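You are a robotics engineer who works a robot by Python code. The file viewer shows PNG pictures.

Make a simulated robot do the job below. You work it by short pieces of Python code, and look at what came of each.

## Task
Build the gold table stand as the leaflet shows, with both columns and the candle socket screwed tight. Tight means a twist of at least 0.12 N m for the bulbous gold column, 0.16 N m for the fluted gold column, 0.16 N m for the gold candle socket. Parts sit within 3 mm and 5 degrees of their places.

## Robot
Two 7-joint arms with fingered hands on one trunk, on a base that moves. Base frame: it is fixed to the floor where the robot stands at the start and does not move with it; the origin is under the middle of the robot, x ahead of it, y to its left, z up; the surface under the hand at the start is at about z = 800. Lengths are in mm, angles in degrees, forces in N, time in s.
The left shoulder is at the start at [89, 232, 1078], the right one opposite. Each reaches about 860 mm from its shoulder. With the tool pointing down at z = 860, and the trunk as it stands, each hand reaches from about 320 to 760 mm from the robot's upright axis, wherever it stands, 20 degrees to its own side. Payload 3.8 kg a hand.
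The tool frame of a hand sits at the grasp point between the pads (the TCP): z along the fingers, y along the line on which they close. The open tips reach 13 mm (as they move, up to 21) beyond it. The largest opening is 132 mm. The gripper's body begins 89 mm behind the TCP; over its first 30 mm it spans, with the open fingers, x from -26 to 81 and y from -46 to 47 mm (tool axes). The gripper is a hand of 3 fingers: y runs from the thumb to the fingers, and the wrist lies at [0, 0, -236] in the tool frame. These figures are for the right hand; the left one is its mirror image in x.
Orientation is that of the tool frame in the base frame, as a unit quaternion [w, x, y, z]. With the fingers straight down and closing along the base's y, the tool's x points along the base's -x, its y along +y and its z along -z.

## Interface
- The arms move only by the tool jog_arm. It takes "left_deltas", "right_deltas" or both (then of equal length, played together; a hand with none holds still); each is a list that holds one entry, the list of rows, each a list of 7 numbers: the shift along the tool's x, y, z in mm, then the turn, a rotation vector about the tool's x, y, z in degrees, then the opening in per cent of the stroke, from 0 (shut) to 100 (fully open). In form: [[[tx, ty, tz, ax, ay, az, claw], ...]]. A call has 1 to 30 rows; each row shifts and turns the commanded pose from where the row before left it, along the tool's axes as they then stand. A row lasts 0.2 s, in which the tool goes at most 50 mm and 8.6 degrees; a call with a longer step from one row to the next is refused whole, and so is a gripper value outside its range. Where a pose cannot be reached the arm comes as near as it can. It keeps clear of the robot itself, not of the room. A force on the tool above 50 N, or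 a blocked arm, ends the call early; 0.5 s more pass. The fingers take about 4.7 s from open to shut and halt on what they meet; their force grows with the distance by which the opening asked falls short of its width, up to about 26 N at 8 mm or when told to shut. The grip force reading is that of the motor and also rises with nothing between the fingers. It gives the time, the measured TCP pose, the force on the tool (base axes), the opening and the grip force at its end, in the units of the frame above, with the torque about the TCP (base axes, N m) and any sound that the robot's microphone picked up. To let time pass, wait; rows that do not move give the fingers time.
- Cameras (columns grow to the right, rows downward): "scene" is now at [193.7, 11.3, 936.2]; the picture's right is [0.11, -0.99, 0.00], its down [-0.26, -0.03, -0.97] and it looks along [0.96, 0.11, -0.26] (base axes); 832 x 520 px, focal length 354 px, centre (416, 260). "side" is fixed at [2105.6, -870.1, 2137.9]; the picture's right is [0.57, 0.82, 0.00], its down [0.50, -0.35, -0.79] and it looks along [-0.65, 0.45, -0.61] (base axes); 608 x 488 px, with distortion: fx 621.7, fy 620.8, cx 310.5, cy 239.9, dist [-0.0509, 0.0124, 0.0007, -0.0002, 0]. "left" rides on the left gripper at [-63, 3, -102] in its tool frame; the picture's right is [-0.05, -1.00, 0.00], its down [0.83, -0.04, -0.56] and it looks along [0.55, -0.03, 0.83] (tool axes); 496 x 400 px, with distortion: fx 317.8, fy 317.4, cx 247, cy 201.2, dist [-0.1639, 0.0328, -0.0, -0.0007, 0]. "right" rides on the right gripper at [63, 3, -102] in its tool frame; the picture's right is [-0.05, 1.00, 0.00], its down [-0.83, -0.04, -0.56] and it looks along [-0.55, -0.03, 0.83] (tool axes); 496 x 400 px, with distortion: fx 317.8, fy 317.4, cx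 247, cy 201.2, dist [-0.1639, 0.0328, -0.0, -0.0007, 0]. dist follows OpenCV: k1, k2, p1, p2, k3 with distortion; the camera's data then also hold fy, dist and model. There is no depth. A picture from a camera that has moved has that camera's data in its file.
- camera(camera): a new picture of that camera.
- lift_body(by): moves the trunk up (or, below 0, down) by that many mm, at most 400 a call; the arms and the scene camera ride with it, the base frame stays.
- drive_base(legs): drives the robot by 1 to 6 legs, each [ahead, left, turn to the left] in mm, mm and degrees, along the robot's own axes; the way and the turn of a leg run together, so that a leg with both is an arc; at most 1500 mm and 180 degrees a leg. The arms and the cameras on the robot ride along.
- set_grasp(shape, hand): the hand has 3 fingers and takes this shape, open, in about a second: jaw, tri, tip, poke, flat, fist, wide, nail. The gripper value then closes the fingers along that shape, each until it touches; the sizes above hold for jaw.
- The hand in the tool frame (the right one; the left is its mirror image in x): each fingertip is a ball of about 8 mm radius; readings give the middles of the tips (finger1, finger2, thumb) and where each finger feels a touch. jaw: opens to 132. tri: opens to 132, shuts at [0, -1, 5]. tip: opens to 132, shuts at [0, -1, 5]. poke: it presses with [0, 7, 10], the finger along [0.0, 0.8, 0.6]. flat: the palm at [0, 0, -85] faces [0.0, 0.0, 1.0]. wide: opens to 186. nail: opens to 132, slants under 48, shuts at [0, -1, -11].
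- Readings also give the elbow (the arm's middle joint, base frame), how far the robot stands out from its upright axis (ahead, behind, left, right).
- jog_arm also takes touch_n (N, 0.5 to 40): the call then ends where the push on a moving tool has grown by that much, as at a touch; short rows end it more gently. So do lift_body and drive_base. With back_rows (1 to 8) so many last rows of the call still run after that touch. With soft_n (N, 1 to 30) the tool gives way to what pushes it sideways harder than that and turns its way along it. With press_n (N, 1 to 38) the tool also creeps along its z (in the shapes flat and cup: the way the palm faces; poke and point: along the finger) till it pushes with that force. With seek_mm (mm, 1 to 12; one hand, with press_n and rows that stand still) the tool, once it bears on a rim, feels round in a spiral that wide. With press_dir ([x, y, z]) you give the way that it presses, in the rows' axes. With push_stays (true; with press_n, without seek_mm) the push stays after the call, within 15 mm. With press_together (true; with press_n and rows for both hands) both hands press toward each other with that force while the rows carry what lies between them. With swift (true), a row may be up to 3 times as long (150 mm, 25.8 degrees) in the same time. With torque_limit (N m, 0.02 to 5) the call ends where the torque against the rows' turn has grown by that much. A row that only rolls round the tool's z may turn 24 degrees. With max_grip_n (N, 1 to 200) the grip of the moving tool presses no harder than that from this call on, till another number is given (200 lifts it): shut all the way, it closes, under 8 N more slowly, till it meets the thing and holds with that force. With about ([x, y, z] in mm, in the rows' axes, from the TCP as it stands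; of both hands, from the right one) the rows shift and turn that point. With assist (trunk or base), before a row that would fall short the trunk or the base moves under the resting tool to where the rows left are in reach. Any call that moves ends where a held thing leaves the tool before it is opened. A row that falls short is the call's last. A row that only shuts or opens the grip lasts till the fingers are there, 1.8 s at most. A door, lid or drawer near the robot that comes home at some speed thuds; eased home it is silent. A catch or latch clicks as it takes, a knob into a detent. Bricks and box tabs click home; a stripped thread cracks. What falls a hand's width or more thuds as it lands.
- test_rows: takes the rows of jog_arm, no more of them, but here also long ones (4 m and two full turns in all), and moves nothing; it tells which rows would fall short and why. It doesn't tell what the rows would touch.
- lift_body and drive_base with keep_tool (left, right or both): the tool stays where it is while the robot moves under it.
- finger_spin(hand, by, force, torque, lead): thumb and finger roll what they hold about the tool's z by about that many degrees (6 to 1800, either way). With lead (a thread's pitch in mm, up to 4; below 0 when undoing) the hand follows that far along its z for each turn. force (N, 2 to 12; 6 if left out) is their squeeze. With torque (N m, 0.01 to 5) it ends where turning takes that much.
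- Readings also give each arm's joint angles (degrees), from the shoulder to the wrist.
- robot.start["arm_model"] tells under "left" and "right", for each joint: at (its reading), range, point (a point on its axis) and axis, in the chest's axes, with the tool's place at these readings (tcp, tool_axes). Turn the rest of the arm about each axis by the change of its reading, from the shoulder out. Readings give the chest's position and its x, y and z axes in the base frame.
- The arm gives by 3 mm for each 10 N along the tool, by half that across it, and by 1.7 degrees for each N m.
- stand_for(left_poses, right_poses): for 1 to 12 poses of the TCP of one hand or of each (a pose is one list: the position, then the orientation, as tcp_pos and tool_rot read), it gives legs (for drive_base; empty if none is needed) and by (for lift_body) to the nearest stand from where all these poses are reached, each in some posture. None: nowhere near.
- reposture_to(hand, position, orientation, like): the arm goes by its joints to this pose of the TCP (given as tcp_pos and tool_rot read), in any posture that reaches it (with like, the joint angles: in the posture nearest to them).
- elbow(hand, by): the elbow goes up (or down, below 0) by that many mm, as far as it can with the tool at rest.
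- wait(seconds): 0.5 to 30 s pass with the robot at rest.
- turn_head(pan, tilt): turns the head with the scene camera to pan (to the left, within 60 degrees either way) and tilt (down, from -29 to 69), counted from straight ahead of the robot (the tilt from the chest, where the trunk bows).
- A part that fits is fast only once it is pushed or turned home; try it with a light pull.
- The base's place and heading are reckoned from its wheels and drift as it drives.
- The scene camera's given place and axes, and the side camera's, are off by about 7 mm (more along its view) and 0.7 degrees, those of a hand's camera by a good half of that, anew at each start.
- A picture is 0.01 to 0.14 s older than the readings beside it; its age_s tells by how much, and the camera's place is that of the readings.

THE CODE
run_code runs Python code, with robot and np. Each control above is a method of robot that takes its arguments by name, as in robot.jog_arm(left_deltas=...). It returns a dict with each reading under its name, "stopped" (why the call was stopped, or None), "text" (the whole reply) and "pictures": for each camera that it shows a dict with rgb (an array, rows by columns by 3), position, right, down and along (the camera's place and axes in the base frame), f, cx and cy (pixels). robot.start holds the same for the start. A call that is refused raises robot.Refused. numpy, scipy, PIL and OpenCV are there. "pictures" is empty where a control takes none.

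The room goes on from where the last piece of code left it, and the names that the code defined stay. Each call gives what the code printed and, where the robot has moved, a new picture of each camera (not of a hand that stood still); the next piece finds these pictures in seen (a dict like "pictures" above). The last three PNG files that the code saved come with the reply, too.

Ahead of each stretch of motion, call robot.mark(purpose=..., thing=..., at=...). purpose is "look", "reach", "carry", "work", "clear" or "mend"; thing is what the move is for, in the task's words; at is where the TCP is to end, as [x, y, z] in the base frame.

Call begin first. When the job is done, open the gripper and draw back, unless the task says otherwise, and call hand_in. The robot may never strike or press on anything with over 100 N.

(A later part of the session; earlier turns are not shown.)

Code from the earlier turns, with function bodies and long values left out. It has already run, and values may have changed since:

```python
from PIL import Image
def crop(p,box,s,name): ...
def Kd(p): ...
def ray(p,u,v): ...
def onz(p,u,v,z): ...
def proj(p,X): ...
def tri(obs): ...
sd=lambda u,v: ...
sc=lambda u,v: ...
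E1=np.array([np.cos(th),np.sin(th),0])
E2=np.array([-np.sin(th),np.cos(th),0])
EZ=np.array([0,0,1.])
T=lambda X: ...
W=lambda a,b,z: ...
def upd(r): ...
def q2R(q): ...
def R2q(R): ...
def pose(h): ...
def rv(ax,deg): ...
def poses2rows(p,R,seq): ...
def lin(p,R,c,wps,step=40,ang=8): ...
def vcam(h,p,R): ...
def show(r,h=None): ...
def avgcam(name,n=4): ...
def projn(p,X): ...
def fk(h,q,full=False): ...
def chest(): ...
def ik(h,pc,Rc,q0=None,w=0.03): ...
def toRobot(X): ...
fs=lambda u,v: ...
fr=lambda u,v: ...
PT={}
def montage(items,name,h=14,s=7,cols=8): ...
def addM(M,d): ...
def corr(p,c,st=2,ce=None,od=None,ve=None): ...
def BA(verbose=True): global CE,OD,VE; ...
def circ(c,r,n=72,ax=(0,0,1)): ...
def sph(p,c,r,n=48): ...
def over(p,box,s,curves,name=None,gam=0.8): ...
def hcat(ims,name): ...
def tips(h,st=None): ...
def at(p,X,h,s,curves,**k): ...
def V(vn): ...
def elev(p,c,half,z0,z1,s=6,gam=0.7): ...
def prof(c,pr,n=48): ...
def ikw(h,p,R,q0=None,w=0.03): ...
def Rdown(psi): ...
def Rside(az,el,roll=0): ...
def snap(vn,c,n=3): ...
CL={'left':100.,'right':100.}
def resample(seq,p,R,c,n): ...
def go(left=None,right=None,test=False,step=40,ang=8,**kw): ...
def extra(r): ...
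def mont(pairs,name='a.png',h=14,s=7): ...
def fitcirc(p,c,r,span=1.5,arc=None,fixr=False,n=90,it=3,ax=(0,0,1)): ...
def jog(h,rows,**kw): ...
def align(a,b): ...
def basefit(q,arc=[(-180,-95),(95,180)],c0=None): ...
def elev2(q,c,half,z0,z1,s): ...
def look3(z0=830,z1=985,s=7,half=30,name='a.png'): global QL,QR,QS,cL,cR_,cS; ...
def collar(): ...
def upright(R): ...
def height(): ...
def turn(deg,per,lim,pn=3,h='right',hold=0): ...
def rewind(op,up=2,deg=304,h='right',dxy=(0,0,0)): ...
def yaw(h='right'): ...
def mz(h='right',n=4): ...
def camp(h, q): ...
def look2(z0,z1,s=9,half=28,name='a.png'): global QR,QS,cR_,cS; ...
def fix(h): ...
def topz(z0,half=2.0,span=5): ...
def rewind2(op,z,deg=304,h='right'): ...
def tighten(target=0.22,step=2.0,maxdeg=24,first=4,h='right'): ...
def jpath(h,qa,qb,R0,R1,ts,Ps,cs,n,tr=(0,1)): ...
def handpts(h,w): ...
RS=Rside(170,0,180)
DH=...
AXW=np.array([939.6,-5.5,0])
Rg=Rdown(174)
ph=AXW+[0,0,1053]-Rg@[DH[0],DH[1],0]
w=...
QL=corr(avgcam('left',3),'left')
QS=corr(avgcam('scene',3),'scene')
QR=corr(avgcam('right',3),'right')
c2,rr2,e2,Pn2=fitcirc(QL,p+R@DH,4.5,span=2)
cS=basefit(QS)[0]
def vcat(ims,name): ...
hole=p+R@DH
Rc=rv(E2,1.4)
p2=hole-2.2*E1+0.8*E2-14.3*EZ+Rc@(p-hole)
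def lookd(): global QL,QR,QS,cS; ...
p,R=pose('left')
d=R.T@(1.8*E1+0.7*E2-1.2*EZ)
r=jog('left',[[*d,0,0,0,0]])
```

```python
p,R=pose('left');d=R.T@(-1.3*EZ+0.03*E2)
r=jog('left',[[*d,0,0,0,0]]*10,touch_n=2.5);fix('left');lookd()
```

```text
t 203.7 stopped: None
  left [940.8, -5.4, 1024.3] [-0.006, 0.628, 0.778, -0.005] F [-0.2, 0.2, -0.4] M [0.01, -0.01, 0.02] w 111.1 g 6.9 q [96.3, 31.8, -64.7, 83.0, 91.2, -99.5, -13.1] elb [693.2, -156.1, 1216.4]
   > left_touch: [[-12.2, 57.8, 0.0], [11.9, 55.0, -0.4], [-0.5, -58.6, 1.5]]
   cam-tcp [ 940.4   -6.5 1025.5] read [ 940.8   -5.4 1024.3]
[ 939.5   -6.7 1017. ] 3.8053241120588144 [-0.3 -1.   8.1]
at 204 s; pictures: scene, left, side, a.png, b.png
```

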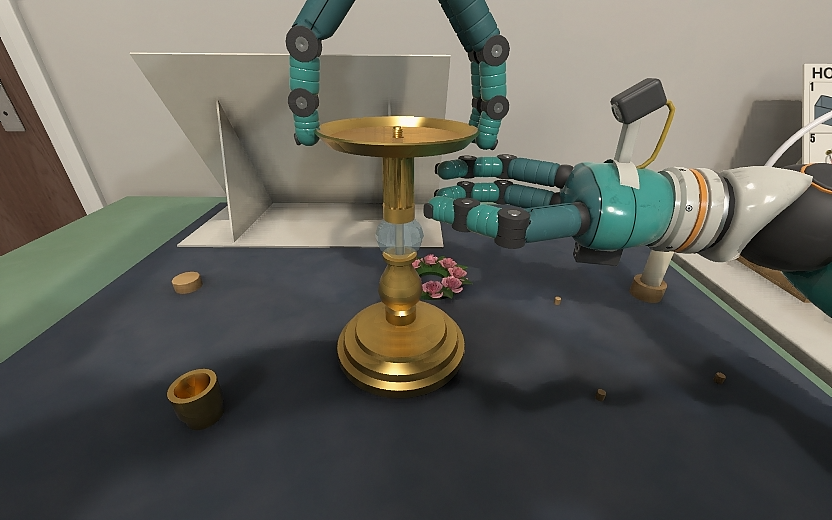

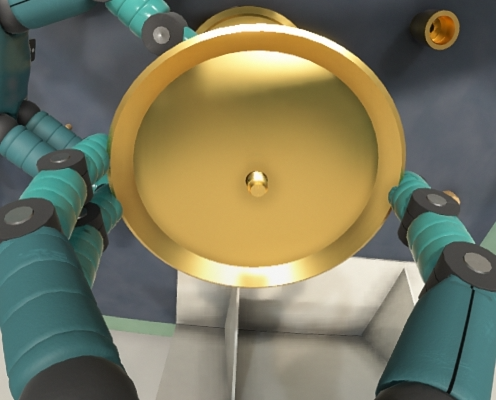

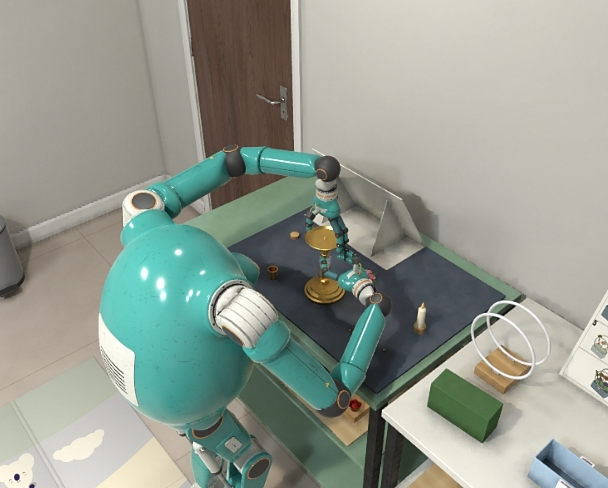

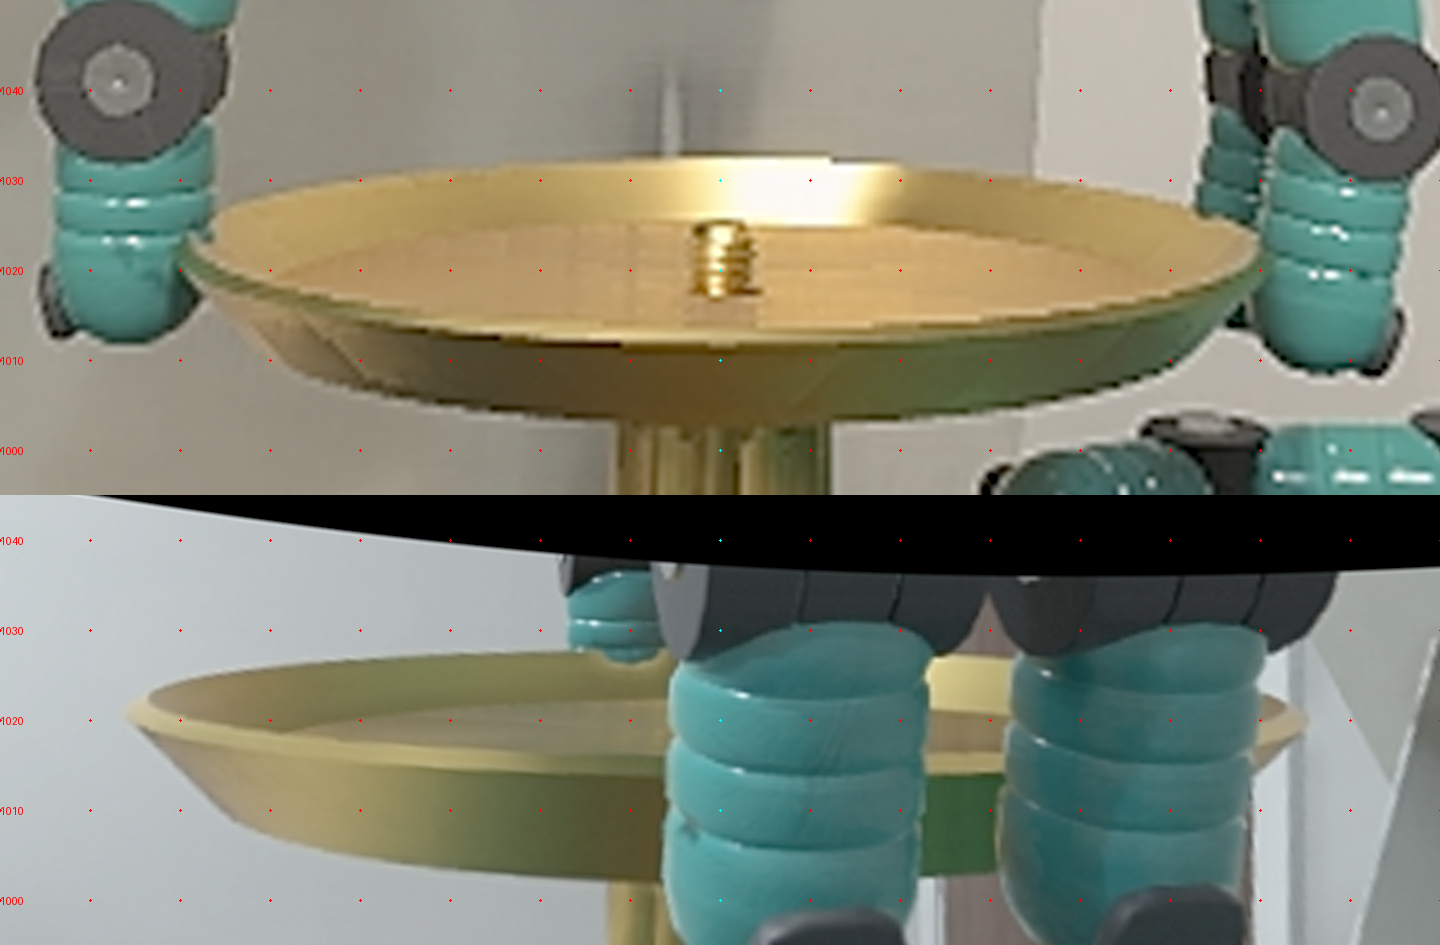

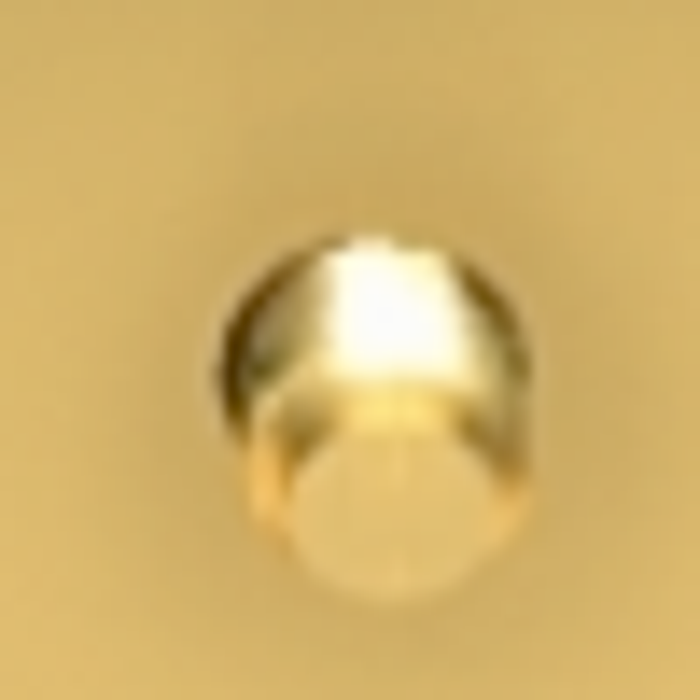

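```python
p,R=pose('left');robot.mark(purpose='clear',thing='gold dish',at=[p[0],p[1],1055])
r=jog('left',[[0,0,0.8,0,0,0,0],[0,0,0,0,0,0,98]]);fix('left');p,R=pose('left')
PS=np.r_[PT['sock'][:2],878];Rk=Rdown(90)
sl=lin(p,R,98,[(p+[0,0,32],R,98,11),(p+[0,0,42]-45*E1-20*E2,Rdown(160),85,25),(np.r_[PS[:2],1030]+12*E1+6*E2,Rdown(122),62,24),(PS+[0,0,50],Rdown(95),44,22),(PS,Rk,36,18)])
pr,Rr_=pose('right');pgr=AXW+[0,0,979]-RS@[0,0.8,3.0];n=len(sl)
sr=[(pr,Rr_,32)]*5+resample(lin(pr,Rr_,32,[(pgr,RS,28)]),pr,Rr_,32,n-5)
rowsL=poses2rows(p,R,sl);rowsR=poses2rows(pr,Rr_,sr)
t=robot.test_rows(left_deltas=[rowsL],right_deltas=[rowsR])['text'];print(n,t)
if t.startswith('every'):
    robot.mark(purpose='reach',thing='gold candle socket',at=np.r_[PS[:2],835].tolist())
    r=robot.jog_arm(left_deltas=[rowsL],right_deltas=[rowsR]);show(r);extra(r);CL.update(left=36,right=28);fix('right');fix('left')
    QL=corr(avgcam('left',3),'left');QS=corr(avgcam('scene',3),'scene');QR=corr(avgcam('right',3),'right');cS=basefit(QS)[0];print(cS)
    c,rr,e,Pn=fitcirc(QL,PT['sock'],16.8,span=2.5);c2,rr2,e2,Pn2=fitcirc(QL,c,12.3,span=1.5);p,R=pose('left');print(c,rr,e,c2,rr2,e2,R.T@(c-p))
    at(QL,c,60,7,[Pn,Pn2],name='b.png');vcat([elev(QS,cS,80,955,1035,9),elev(QR,AXW,80,955,1035,9)],'a.png')
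    p,R=pose('right');print(R.T@(AXW+[0,0,p[2]]-p))
```

```text
t 205.0 stopped: None
  left [941.0, -4.8, 1025.5] [-0.006, 0.628, 0.778, -0.005] F [0.3, 0.0, 0.3] M [0.0, 0.02, 0.0] w 128.1 g 0.0 q [96.2, 31.8, -64.7, 83.1, 91.1, -99.4, -13.1] elb [693.2, -156.1, 1216.4]
   cam-tcp [ 940.    -5.7 1025.4] read [ 941.    -4.8 1025.5]
20 every row is in reach
left fingertips at the last pose, as now bent (base frame): [[791.0, -29.0, 873.0], [767.0, -32.0, 873.0], [794.0, -176.0, 873.0]]
right fingertips at the last pose, as now bent (base frame): [[939.0, 23.0, 991.0], [939.0, 23.0, 967.0], [937.0, -36.0, 979.0]]
t 209.5 stopped: None
  left [785.4, -104.2, 877.7] [-0.003, -0.054, 0.999, 0.0] F [0.6, -0.6, 0.4] M [0.0, 0.01, 0.01] w 45.9 g 0.2 q [73.3, 59.5, -70.9, 116.0, 80.2, -83.8, 71.6] elb [532.6, -251.6, 1153.4]
  right [942.8, -6.1, 979.3] [0.707, -0.022, -0.706, -0.021] F [0.6, 0.2, 0.5] M [0.0, -0.01, 0.01] w 36.8 g 0.1 q [29.7, 23.4, -16.9, 95.6, 106.6, -54.4, 22.2] elb [1327.9, -273.7, 913.1]
   cam-tcp [943.   -7.3 979. ] read [942.8  -6.1 979.3]
   cam-tcp [ 785.9 -101.7  876.5] read [ 785.4 -104.2  877.7]
[939.7  -5.  838. ]
[ 787.1 -101.2  843.3] 16.90166629163289 0.0445747983473499 [ 787.1 -101.2  843.3] 12.59332953770479 0.04438210967852463 [-1.7  1.1 33.6]
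[-0.   1.2  3.4]
at 209 s; pictures: scene, right, left, side, b.png, a.png
```

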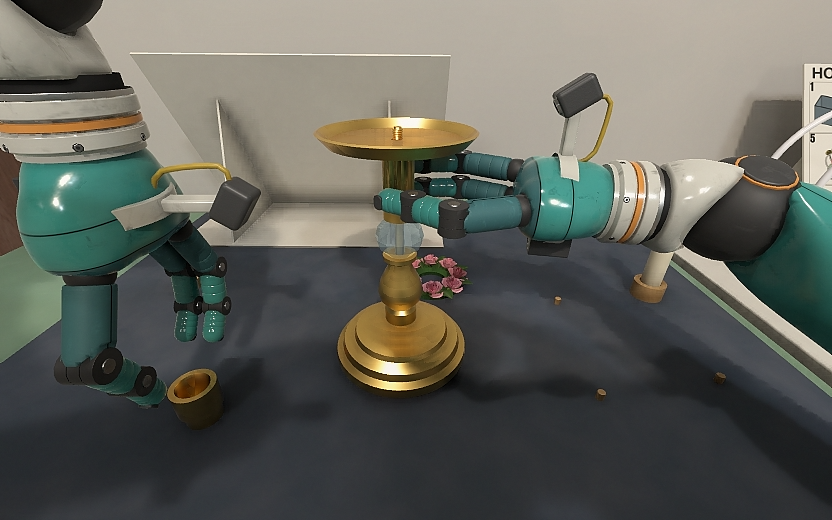

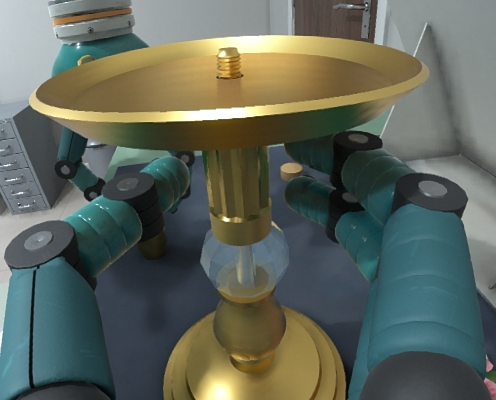

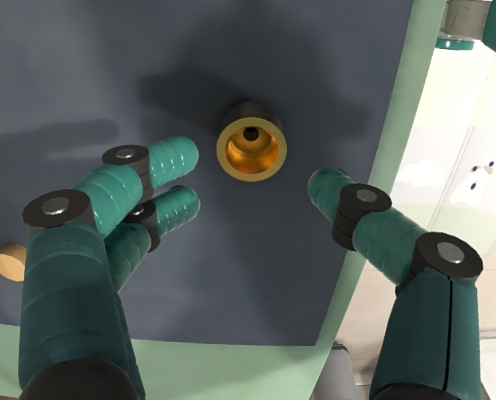

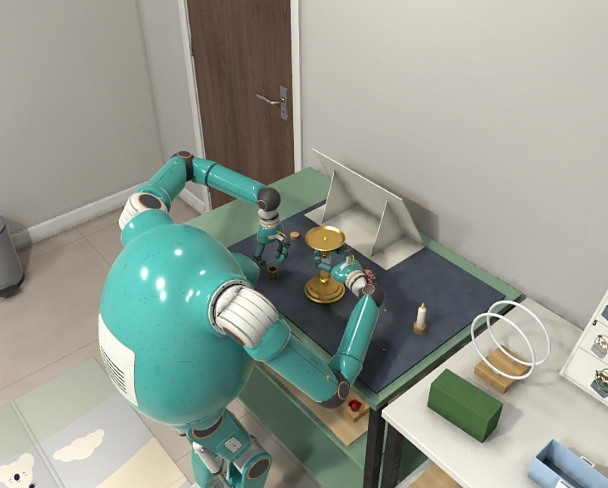

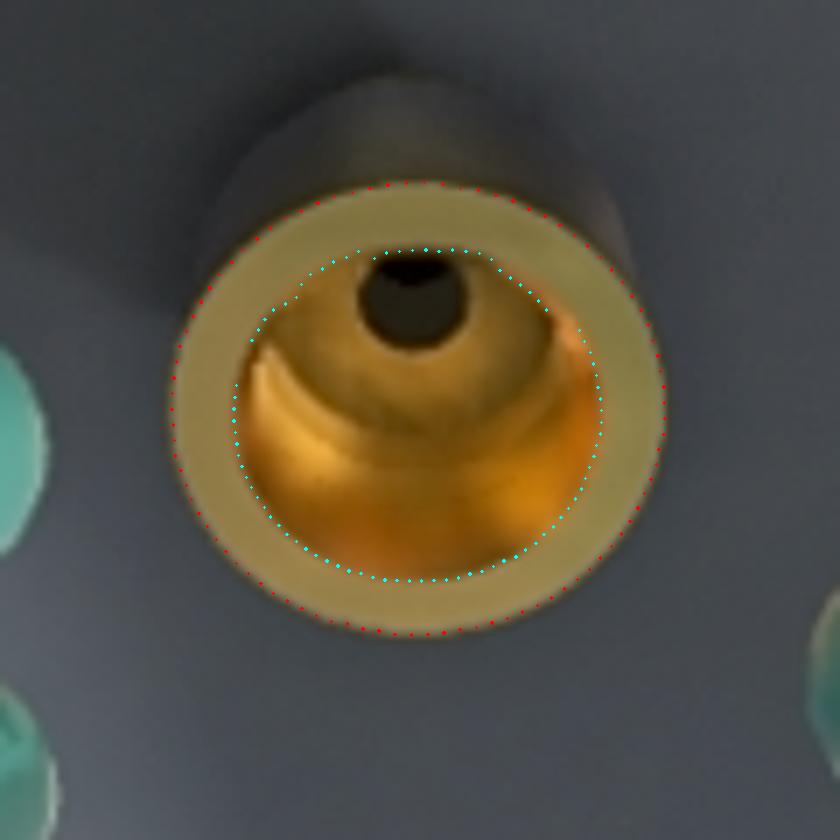

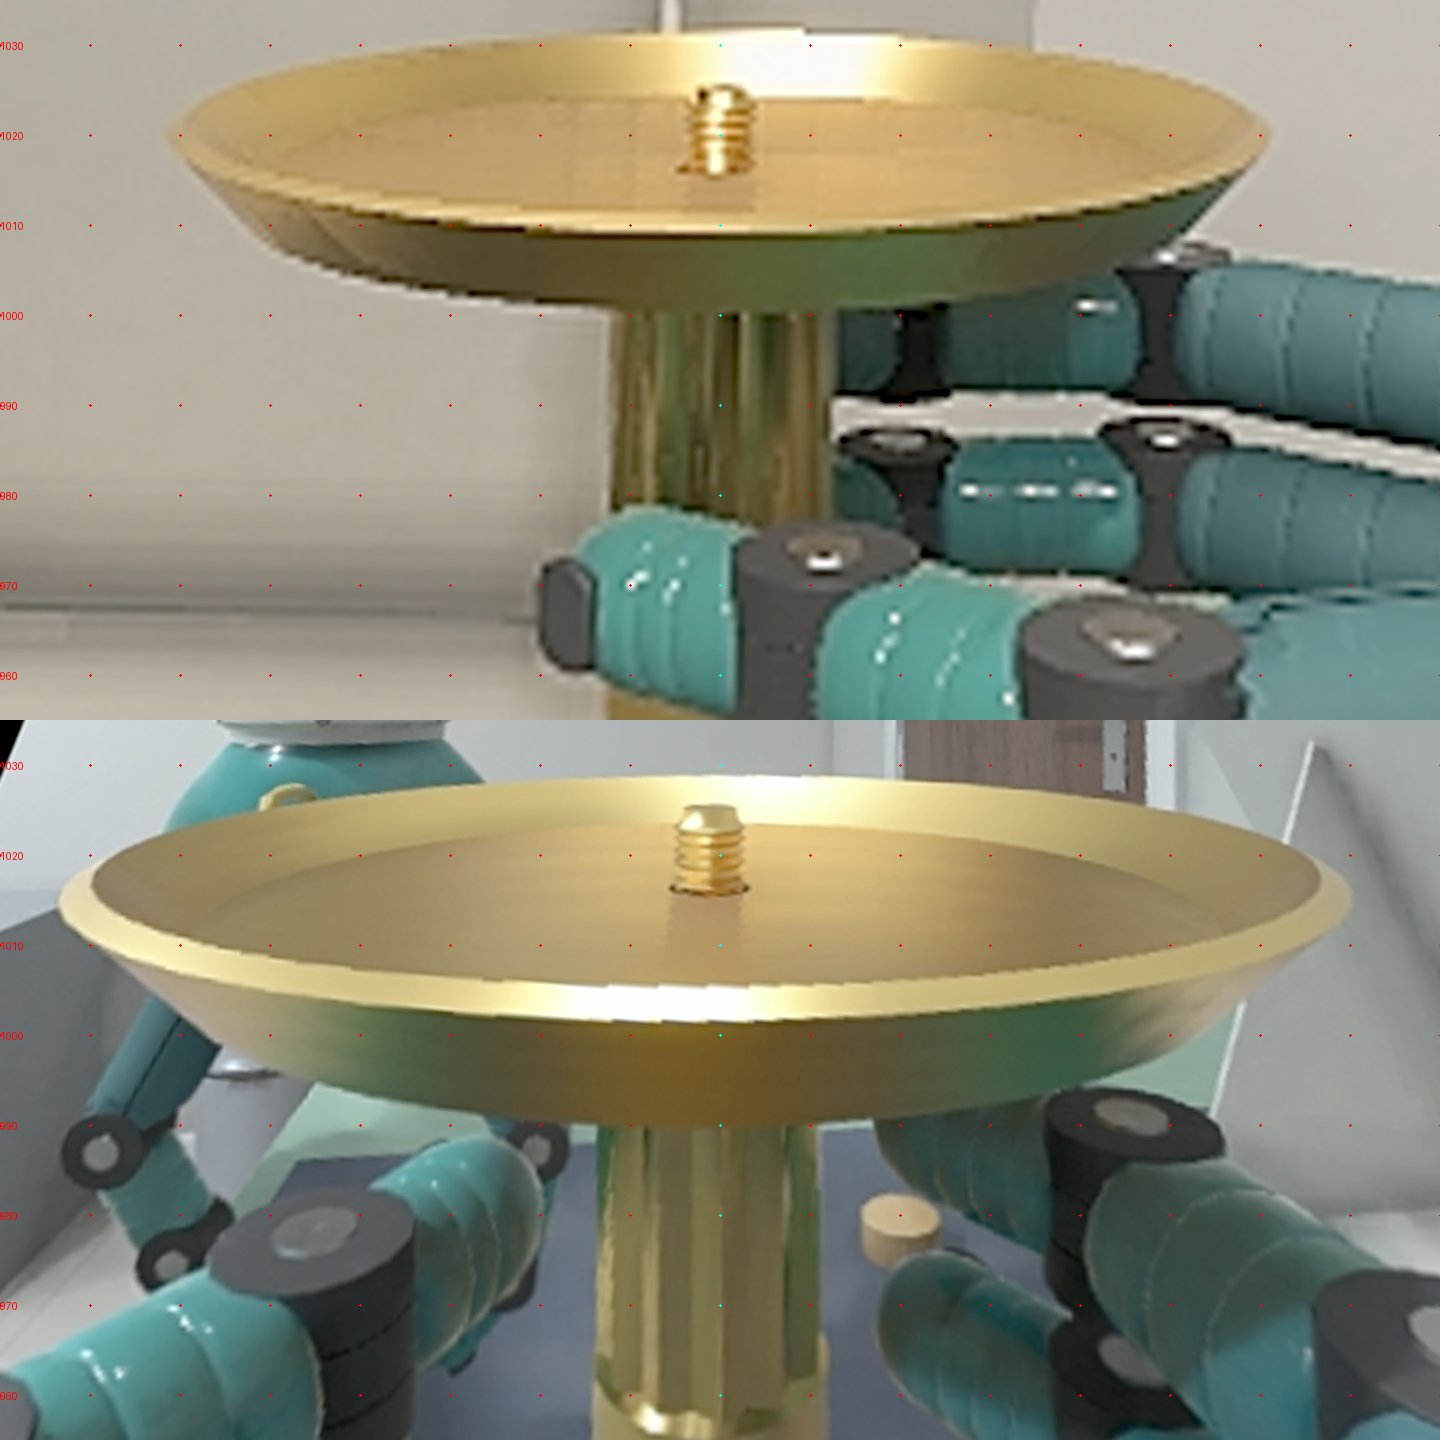

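```python
robot.mark(purpose='work',thing='fluted gold column',at=pose('right')[0].tolist())
r=jog('right',[[0]*7,[0]*7],max_grip_n=14);print(r['right_fingertips'])
robot.mark(purpose='reach',thing='gold candle socket',at=[787.1,-101.2,835])
r=jog('left',[[-1.5,0.2,20,0,0,0,36],[0,0,14,0,0,0,35],[0,0,7.5,0,0,0,33],[0]*7],max_grip_n=8);print(r['left_fingertips']);fix('left');p,R=pose('left')
QL=corr(avgcam('left',3),'left');QS=corr(avgcam('scene',3),'scene');QR=corr(avgcam('right',3),'right');cS=basefit(QS)[0];print(cS)
c,rr,e,Pn=fitcirc(QL,[787.1,-101.2,843.3],16.9,span=2.5);print(c,rr,e,R.T@(c-p));SKc=R.T@(c-p)
hcat([at(QL,c,70,6,[Pn]),elev(QS,c,35,795,865,9)],'b.png');hcat([elev(QS,cS,40,830,1035,6),elev(QR,AXW,40,830,1035,6)],'a.png')
```

```text
t 210.8 stopped: None
  right [942.7, -5.4, 978.1] [0.708, -0.024, -0.706, -0.022] F [-0.8, 1.1, 0.1] M [0.0, -0.01, -0.01] w 21.9 g 14.2 q [29.8, 23.3, -16.9, 95.5, 106.6, -54.4, 22.1] elb [1327.9, -273.7, 913.1]
   > left_mean force: [0.09, -0.06, -0.05]
   > right_mean force: [-0.37, 1.13, 0.24]
   > right_touch: [[10.3, 11.7, 4.5], [-12.4, 11.9, 5.6], [0.1, -12.5, 4.0]]
[[12.1, 18.3, 5.0], [-12.6, 18.1, 4.9], [0.1, -18.8, 4.1]]
t 213.4 stopped: None
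  left [786.9, -101.2, 837.4] [-0.003, -0.054, 0.999, 0.0] F [0.2, 0.4, -0.1] M [0.0, 0.0, 0.02] w 27.7 g 6.0 q [70.7, 57.1, -74.2, 113.1, 75.7, -80.1, 71.0] elb [538.7, -252.6, 1133.2]
   > left_touch: [[-8.6, 12.7, 5.1], [8.0, 14.3, 4.7], [1.4, -17.8, 3.4]]
   > right_touch: [[11.2, 12.1, 4.9], [-12.4, 12.0, 4.7], [-0.2, -13.0, 4.1]]
[[-11.8, 18.5, 5.0], [11.7, 19.3, 4.4], [-0.1, -25.2, 4.0]]
   cam-tcp [786.6 -99.9 835.4] read [ 786.9 -101.2  837.4]
[939.7  -5.1 838. ]
[ 786.9 -101.1  843.3] 17.019111743577525 0.08565407281779436 [-0.1 -0.9 -7.3]
at 213 s; pictures: scene, right, left, side, b.png, a.png
```

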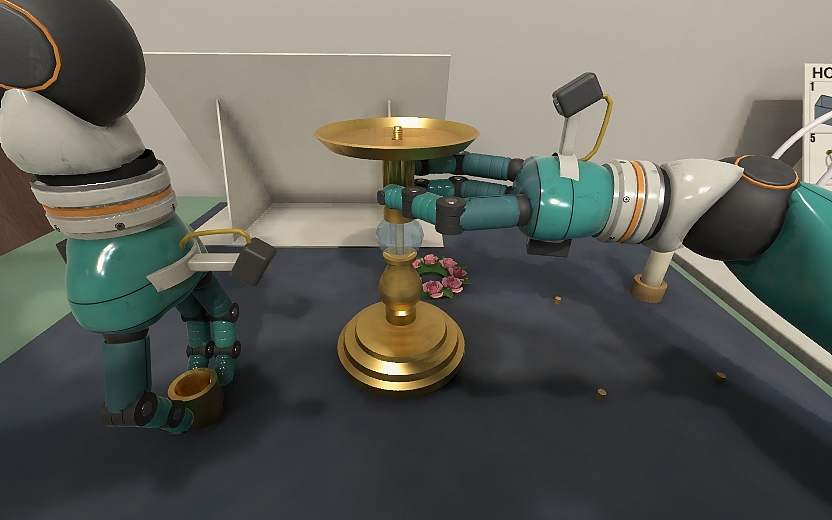

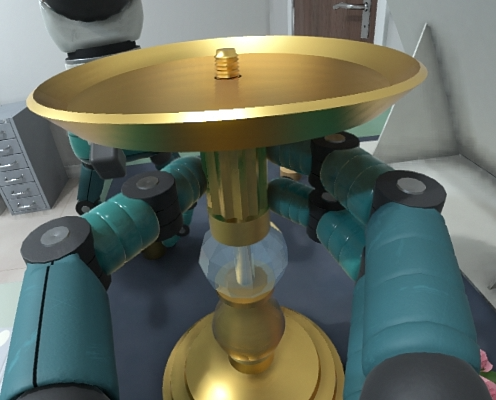

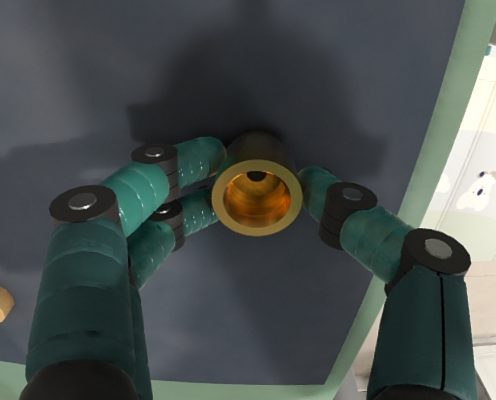

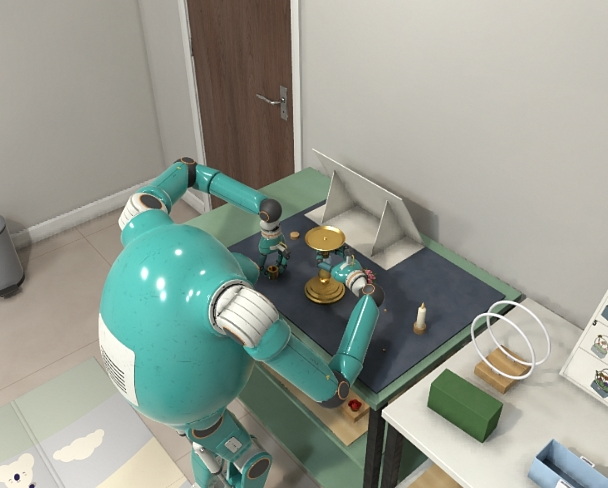

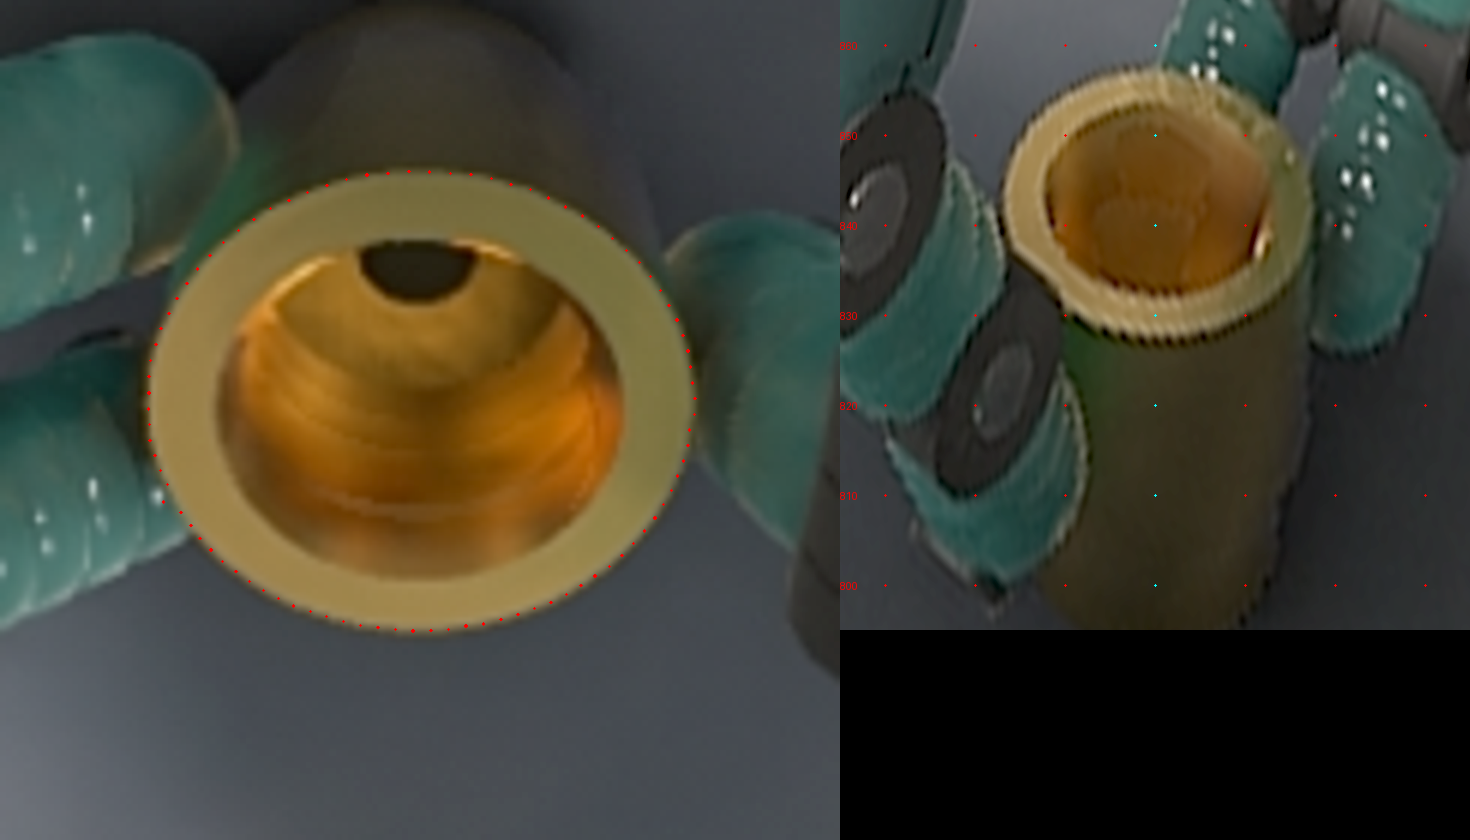

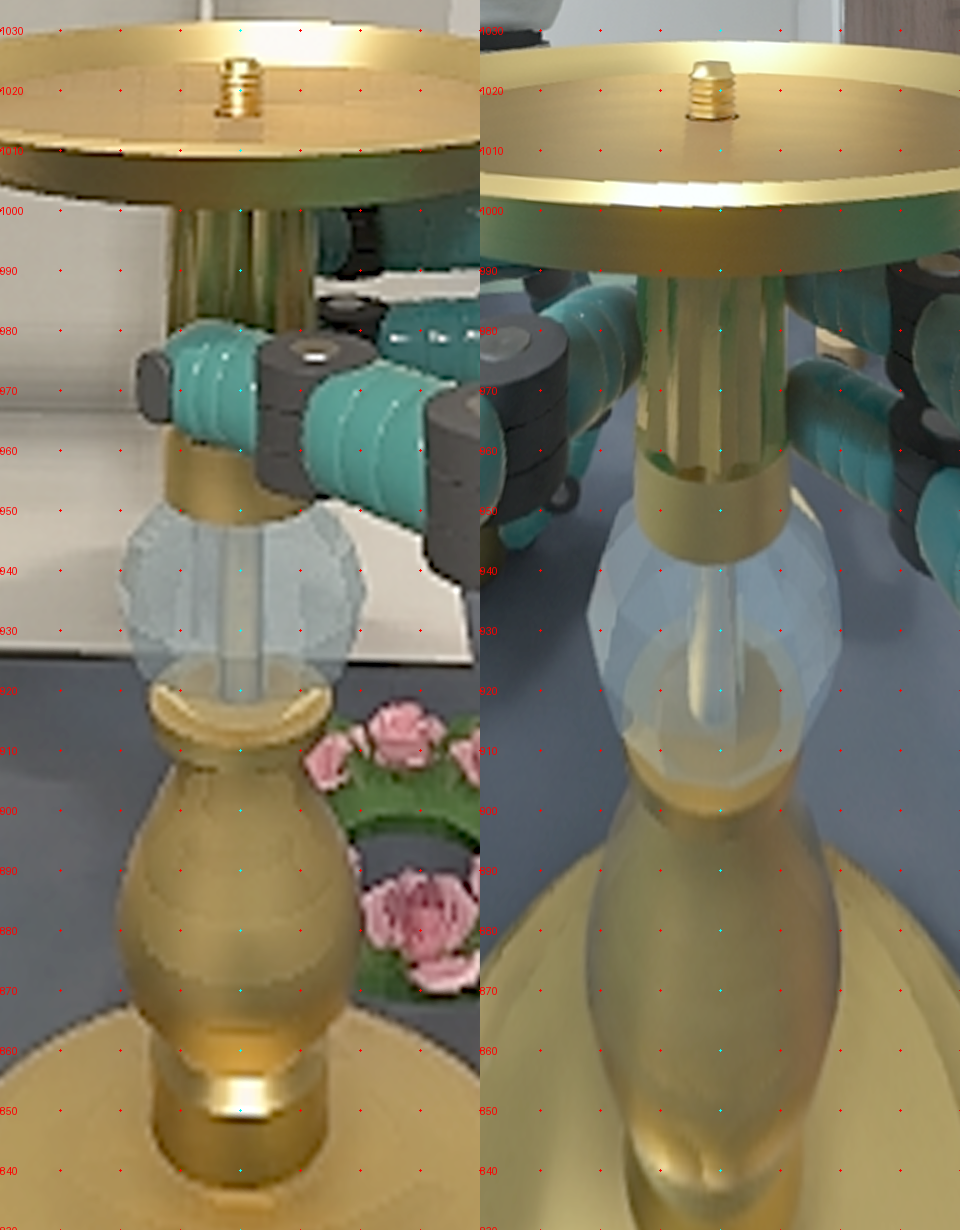

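```python
AXL=np.array([939.0,-6.3,0]);SF=np.array([0,-0.9,29.3])
p,R=pose('left');Rg=Rdown(12);ph=AXL+[0,0,1030]-Rg@SF
w=[(p+[0,0,16],R,0,8),(p+[0,0,130],Rdown(68),0,38),(ph-E1*105-E2*52+[0,0,2],Rdown(42),0,38),(ph-E1*25-E2*12+[0,0,12],Rdown(19),0,32),(ph+[0,0,8],Rg,0,30),(ph,Rg,0,8)]
go(left=w,test=True)
robot.mark(purpose='carry',thing='gold candle socket',at=(ph-[0,0,9]).tolist())
r=go(left=w);print(r['left_fingertips']);fix('left')
def looks():
    global QL,QS,QR,cS
    QL=corr(avgcam('left',3),'left');QS=corr(avgcam('scene',3),'scene');QR=corr(avgcam('right',3),'right');p,R=pose('left');cS=basefit(QS)[0]
    c,rr,e,Pn=fitcirc(QL,p+R@SKc,17,span=2.5);print('top',c,round(rr,2),round(e,2),R.T@(c-p))
    cd,rd,ed,_=fitcirc(QL,AXL+[0,0,1021.9],59.8,span=3,fixr=True,arc=[(120,180),(-180,-120),(-25,25)]);print('dish',cd,round(ed,2))
    hcat([elev(QS,cS,24,1005,1085,11),elev(QR,AXW,24,1005,1085,11),elev(QL,cd,24,1005,1085,11)],'a.png')
looks()
```

```text
14 every row is in reach
left fingertips at the last pose, as now bent (base frame): [[921.0, 6.0, 1054.0], [919.0, -18.0, 1054.0], [964.0, -11.0, 1056.0]]
t 216.6 stopped: None
  left [939.2, -7.1, 1059.2] [0.002, -0.671, 0.742, 0.0] F [-0.1, 0.4, -0.2] M [0.04, -0.02, -0.02] w 27.0 g 8.4 q [101.9, 34.8, -67.8, 83.1, 97.7, -97.7, 148.4] elb [687.6, -163.5, 1254.4]
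   > left_touch: [[-9.2, 14.3, 5.4], [8.1, 13.6, 4.7], [0.1, -18.6, 4.1]]
   > right_touch: [[10.9, 12.3, 5.7], [-11.4, 12.0, 5.1], [0.3, -12.5, 3.5]]
[[-11.8, 18.5, 5.0], [11.7, 19.3, 4.4], [-0.1, -25.2, 4.0]]
   cam-tcp [ 937.5   -6.7 1058.1] read [ 939.2   -7.1 1059.2]
top [ 939.    -6.8 1065.7] 17.06 0.04 [-0.1 -1.  -7.3]
dish [ 939.3   -5.2 1021.9] 0.32
at 217 s; pictures: scene, left, side, a.png
```

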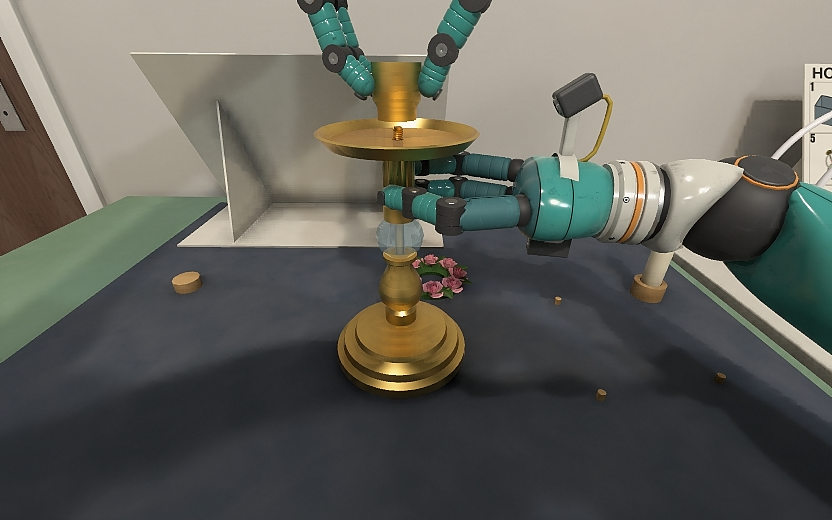

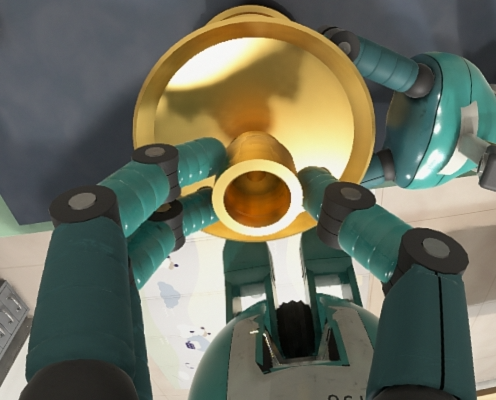

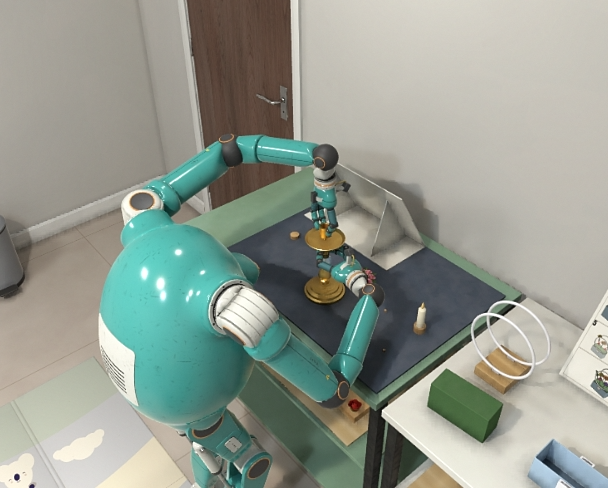

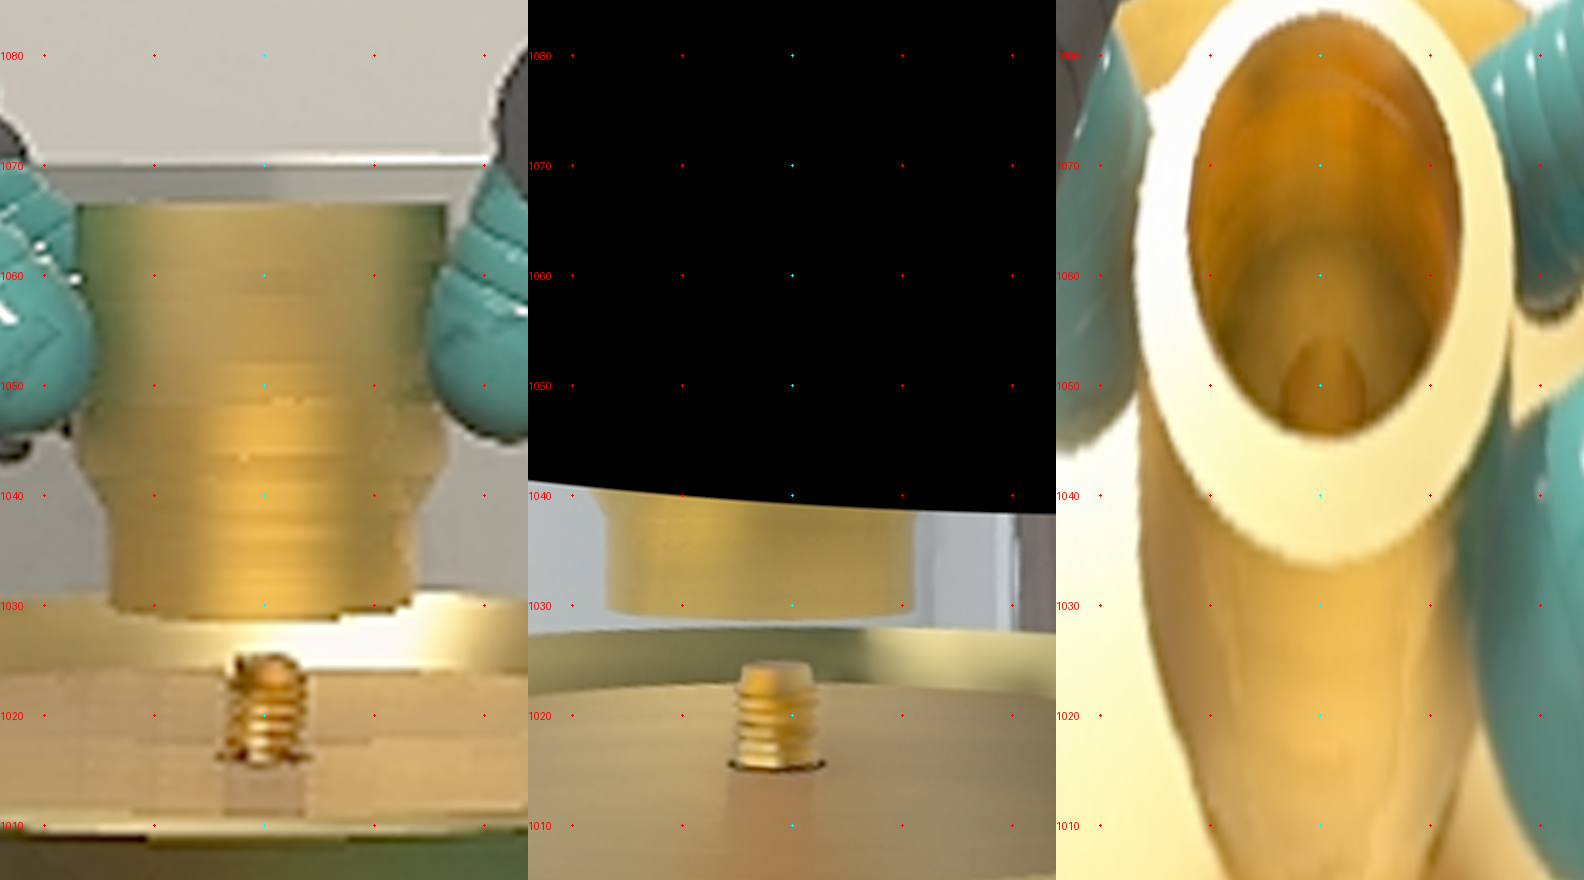

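```python
p,R=pose('left');d=R.T@(0.5*E1+1.4*E2-3*EZ)
r=jog('left',[[*d,0,0,0,0]]+[[0,0,1.2,0,0,0,0]]*2)
r=jog('left',[[0]*7]*7,press_n=3.5);fix('left');looks()
```

```text
t 217.3 stopped: None
  left [938.6, -6.0, 1054.7] [0.002, -0.67, 0.742, 0.001] F [0.5, 0.0, -0.4] M [-0.01, -0.01, -0.01] w 27.0 g 7.7 q [101.4, 34.8, -68.0, 83.1, 97.3, -97.2, 148.1] elb [686.7, -161.8, 1249.4]
   > left_touch: [[-9.5, 13.5, 4.8], [7.6, 14.1, 4.0], [-0.2, -18.6, 4.2]]
   > right_touch: [[11.0, 11.7, 5.4], [-12.0, 12.6, 5.2], [0.0, -13.1, 3.2]]
t 218.9 stopped: None
  left [939.0, -6.0, 1049.0] [0.003, -0.67, 0.742, 0.0] F [0.1, -0.3, 3.4] M [0.01, -0.01, 0.01] w 27.0 g 7.4 q [100.9, 34.6, -68.1, 83.4, 96.8, -96.8, 148.2] elb [684.5, -162.1, 1247.0]
   > left_mean force: [0.19, -0.08, 1.15]
   > left_touch: [[-8.8, 14.0, 5.1], [8.2, 14.0, 4.6], [-0.7, -17.6, 4.5]]
   > right_mean force: [-0.85, 1.9, 0.33]
   > right_touch: [[10.7, 11.9, 5.2], [-12.0, 11.5, 4.5], [0.2, -13.7, 4.1]]
   cam-tcp [ 939.4   -3.8 1048.4] read [ 939.   -6. 1049.]
top [ 940.9   -4.6 1055.9] 17.15 0.04 [-0.1 -1.6 -7.3]
dish [ 940.6   -4.1 1021.9] 0.09
at 219 s; pictures: scene, right, left, side, a.png
```

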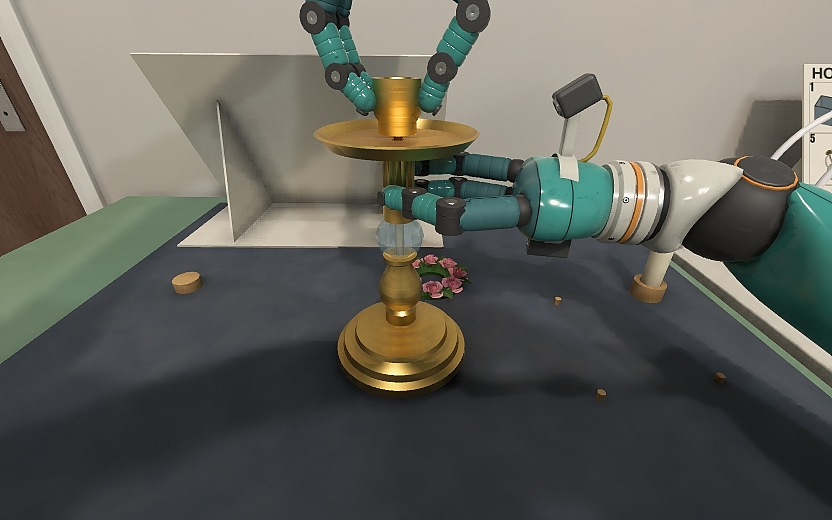

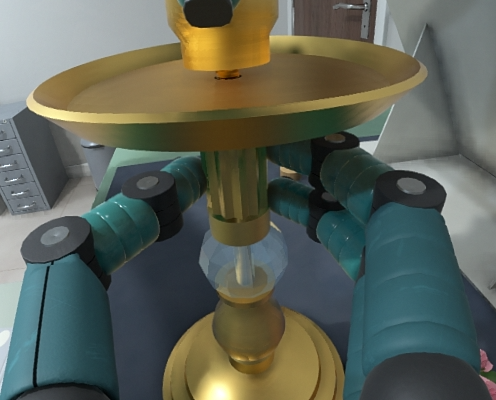

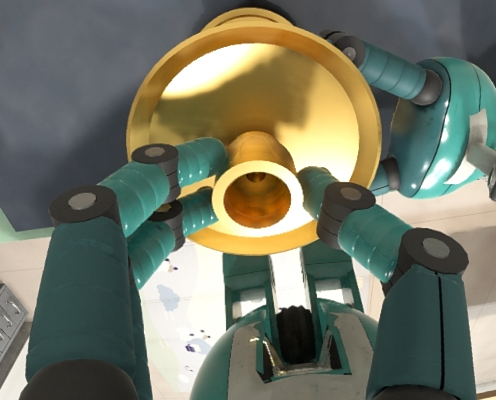

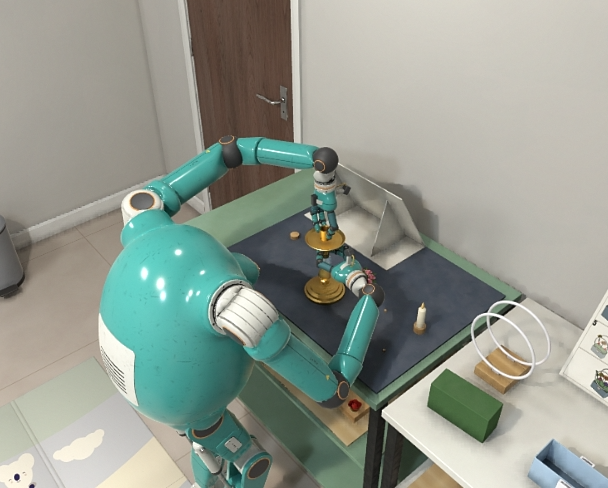

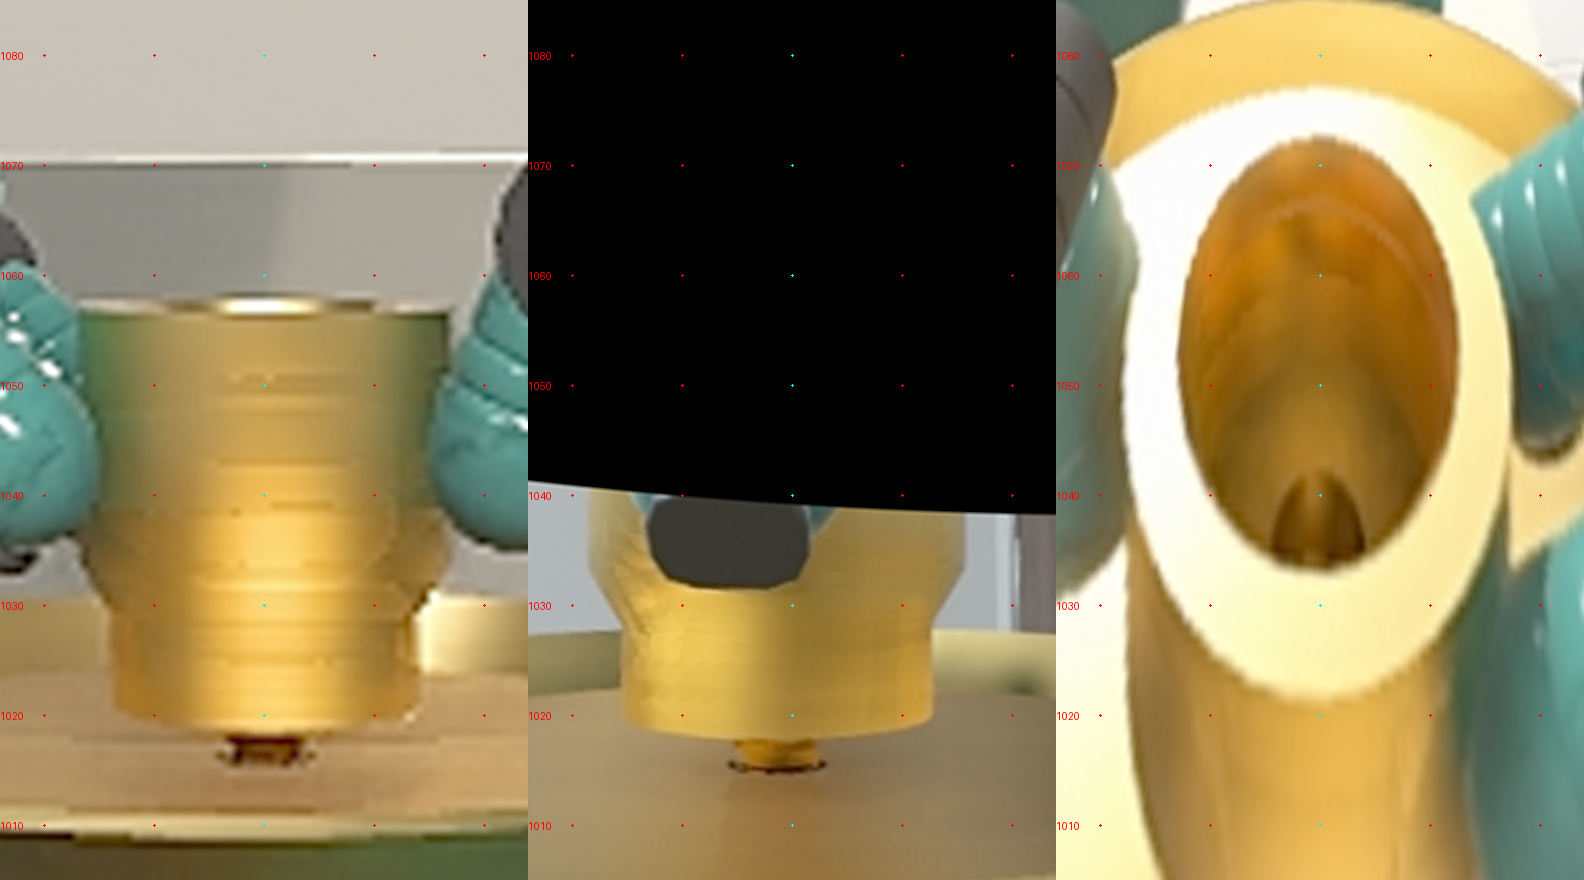

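```python
robot.mark(purpose='work',thing='gold candle socket',at=(AXL+[0,0,1044]).tolist())
def gap():
    q=corr(avgcam('right',3),'right');g=q['rgb'].astype(float);col=g[60:90,205:211].mean((1,2));return q
def turnL(deg,per,lim,ab):
    n=int(np.ceil(deg/per));return jog('left',[[0,0,0,0,0,deg/n,0]]*n,press_n=3,torque_limit=lim,about=ab)
try: r=turnL(296,12,0.12,[0,-1.2,0]);OKAB=True
except robot.Refused as e:
    print(e);OKAB=False;r=turnL(252,8.4,0.12,[0,-1.2,0])
print(r['right_wrist_force']);fix('left');looks()
```

```text
t 224.4 stopped: None
  left [939.3, -7.4, 1048.3] [0.0, 0.962, -0.274, 0.002] F [0.4, -0.8, 3.1] M [-0.02, 0.02, 0.0] w 26.8 g 7.7 q [95.0, 31.5, -58.6, 83.1, 89.7, -104.0, -147.3] elb [689.4, -159.7, 1212.7]
   > left_touch: [[-8.2, 14.5, 5.2], [9.0, 13.1, 5.6], [-0.9, -18.2, 4.4]]
   > right_touch: [[11.3, 11.7, 4.9], [-11.6, 12.1, 5.2], [0.0, -13.8, 3.9]]
[-1.3, 1.8, 1.0]
   cam-tcp [ 937.2   -6.8 1047.8] read [ 939.3   -7.4 1048.3]
top [ 938.5   -5.9 1055.2] 17.07 0.05 [ 0.  -1.3 -7.3]
dish [ 938.    -5.8 1021.9] 0.06
at 224 s; pictures: scene, left, side, a.png
```

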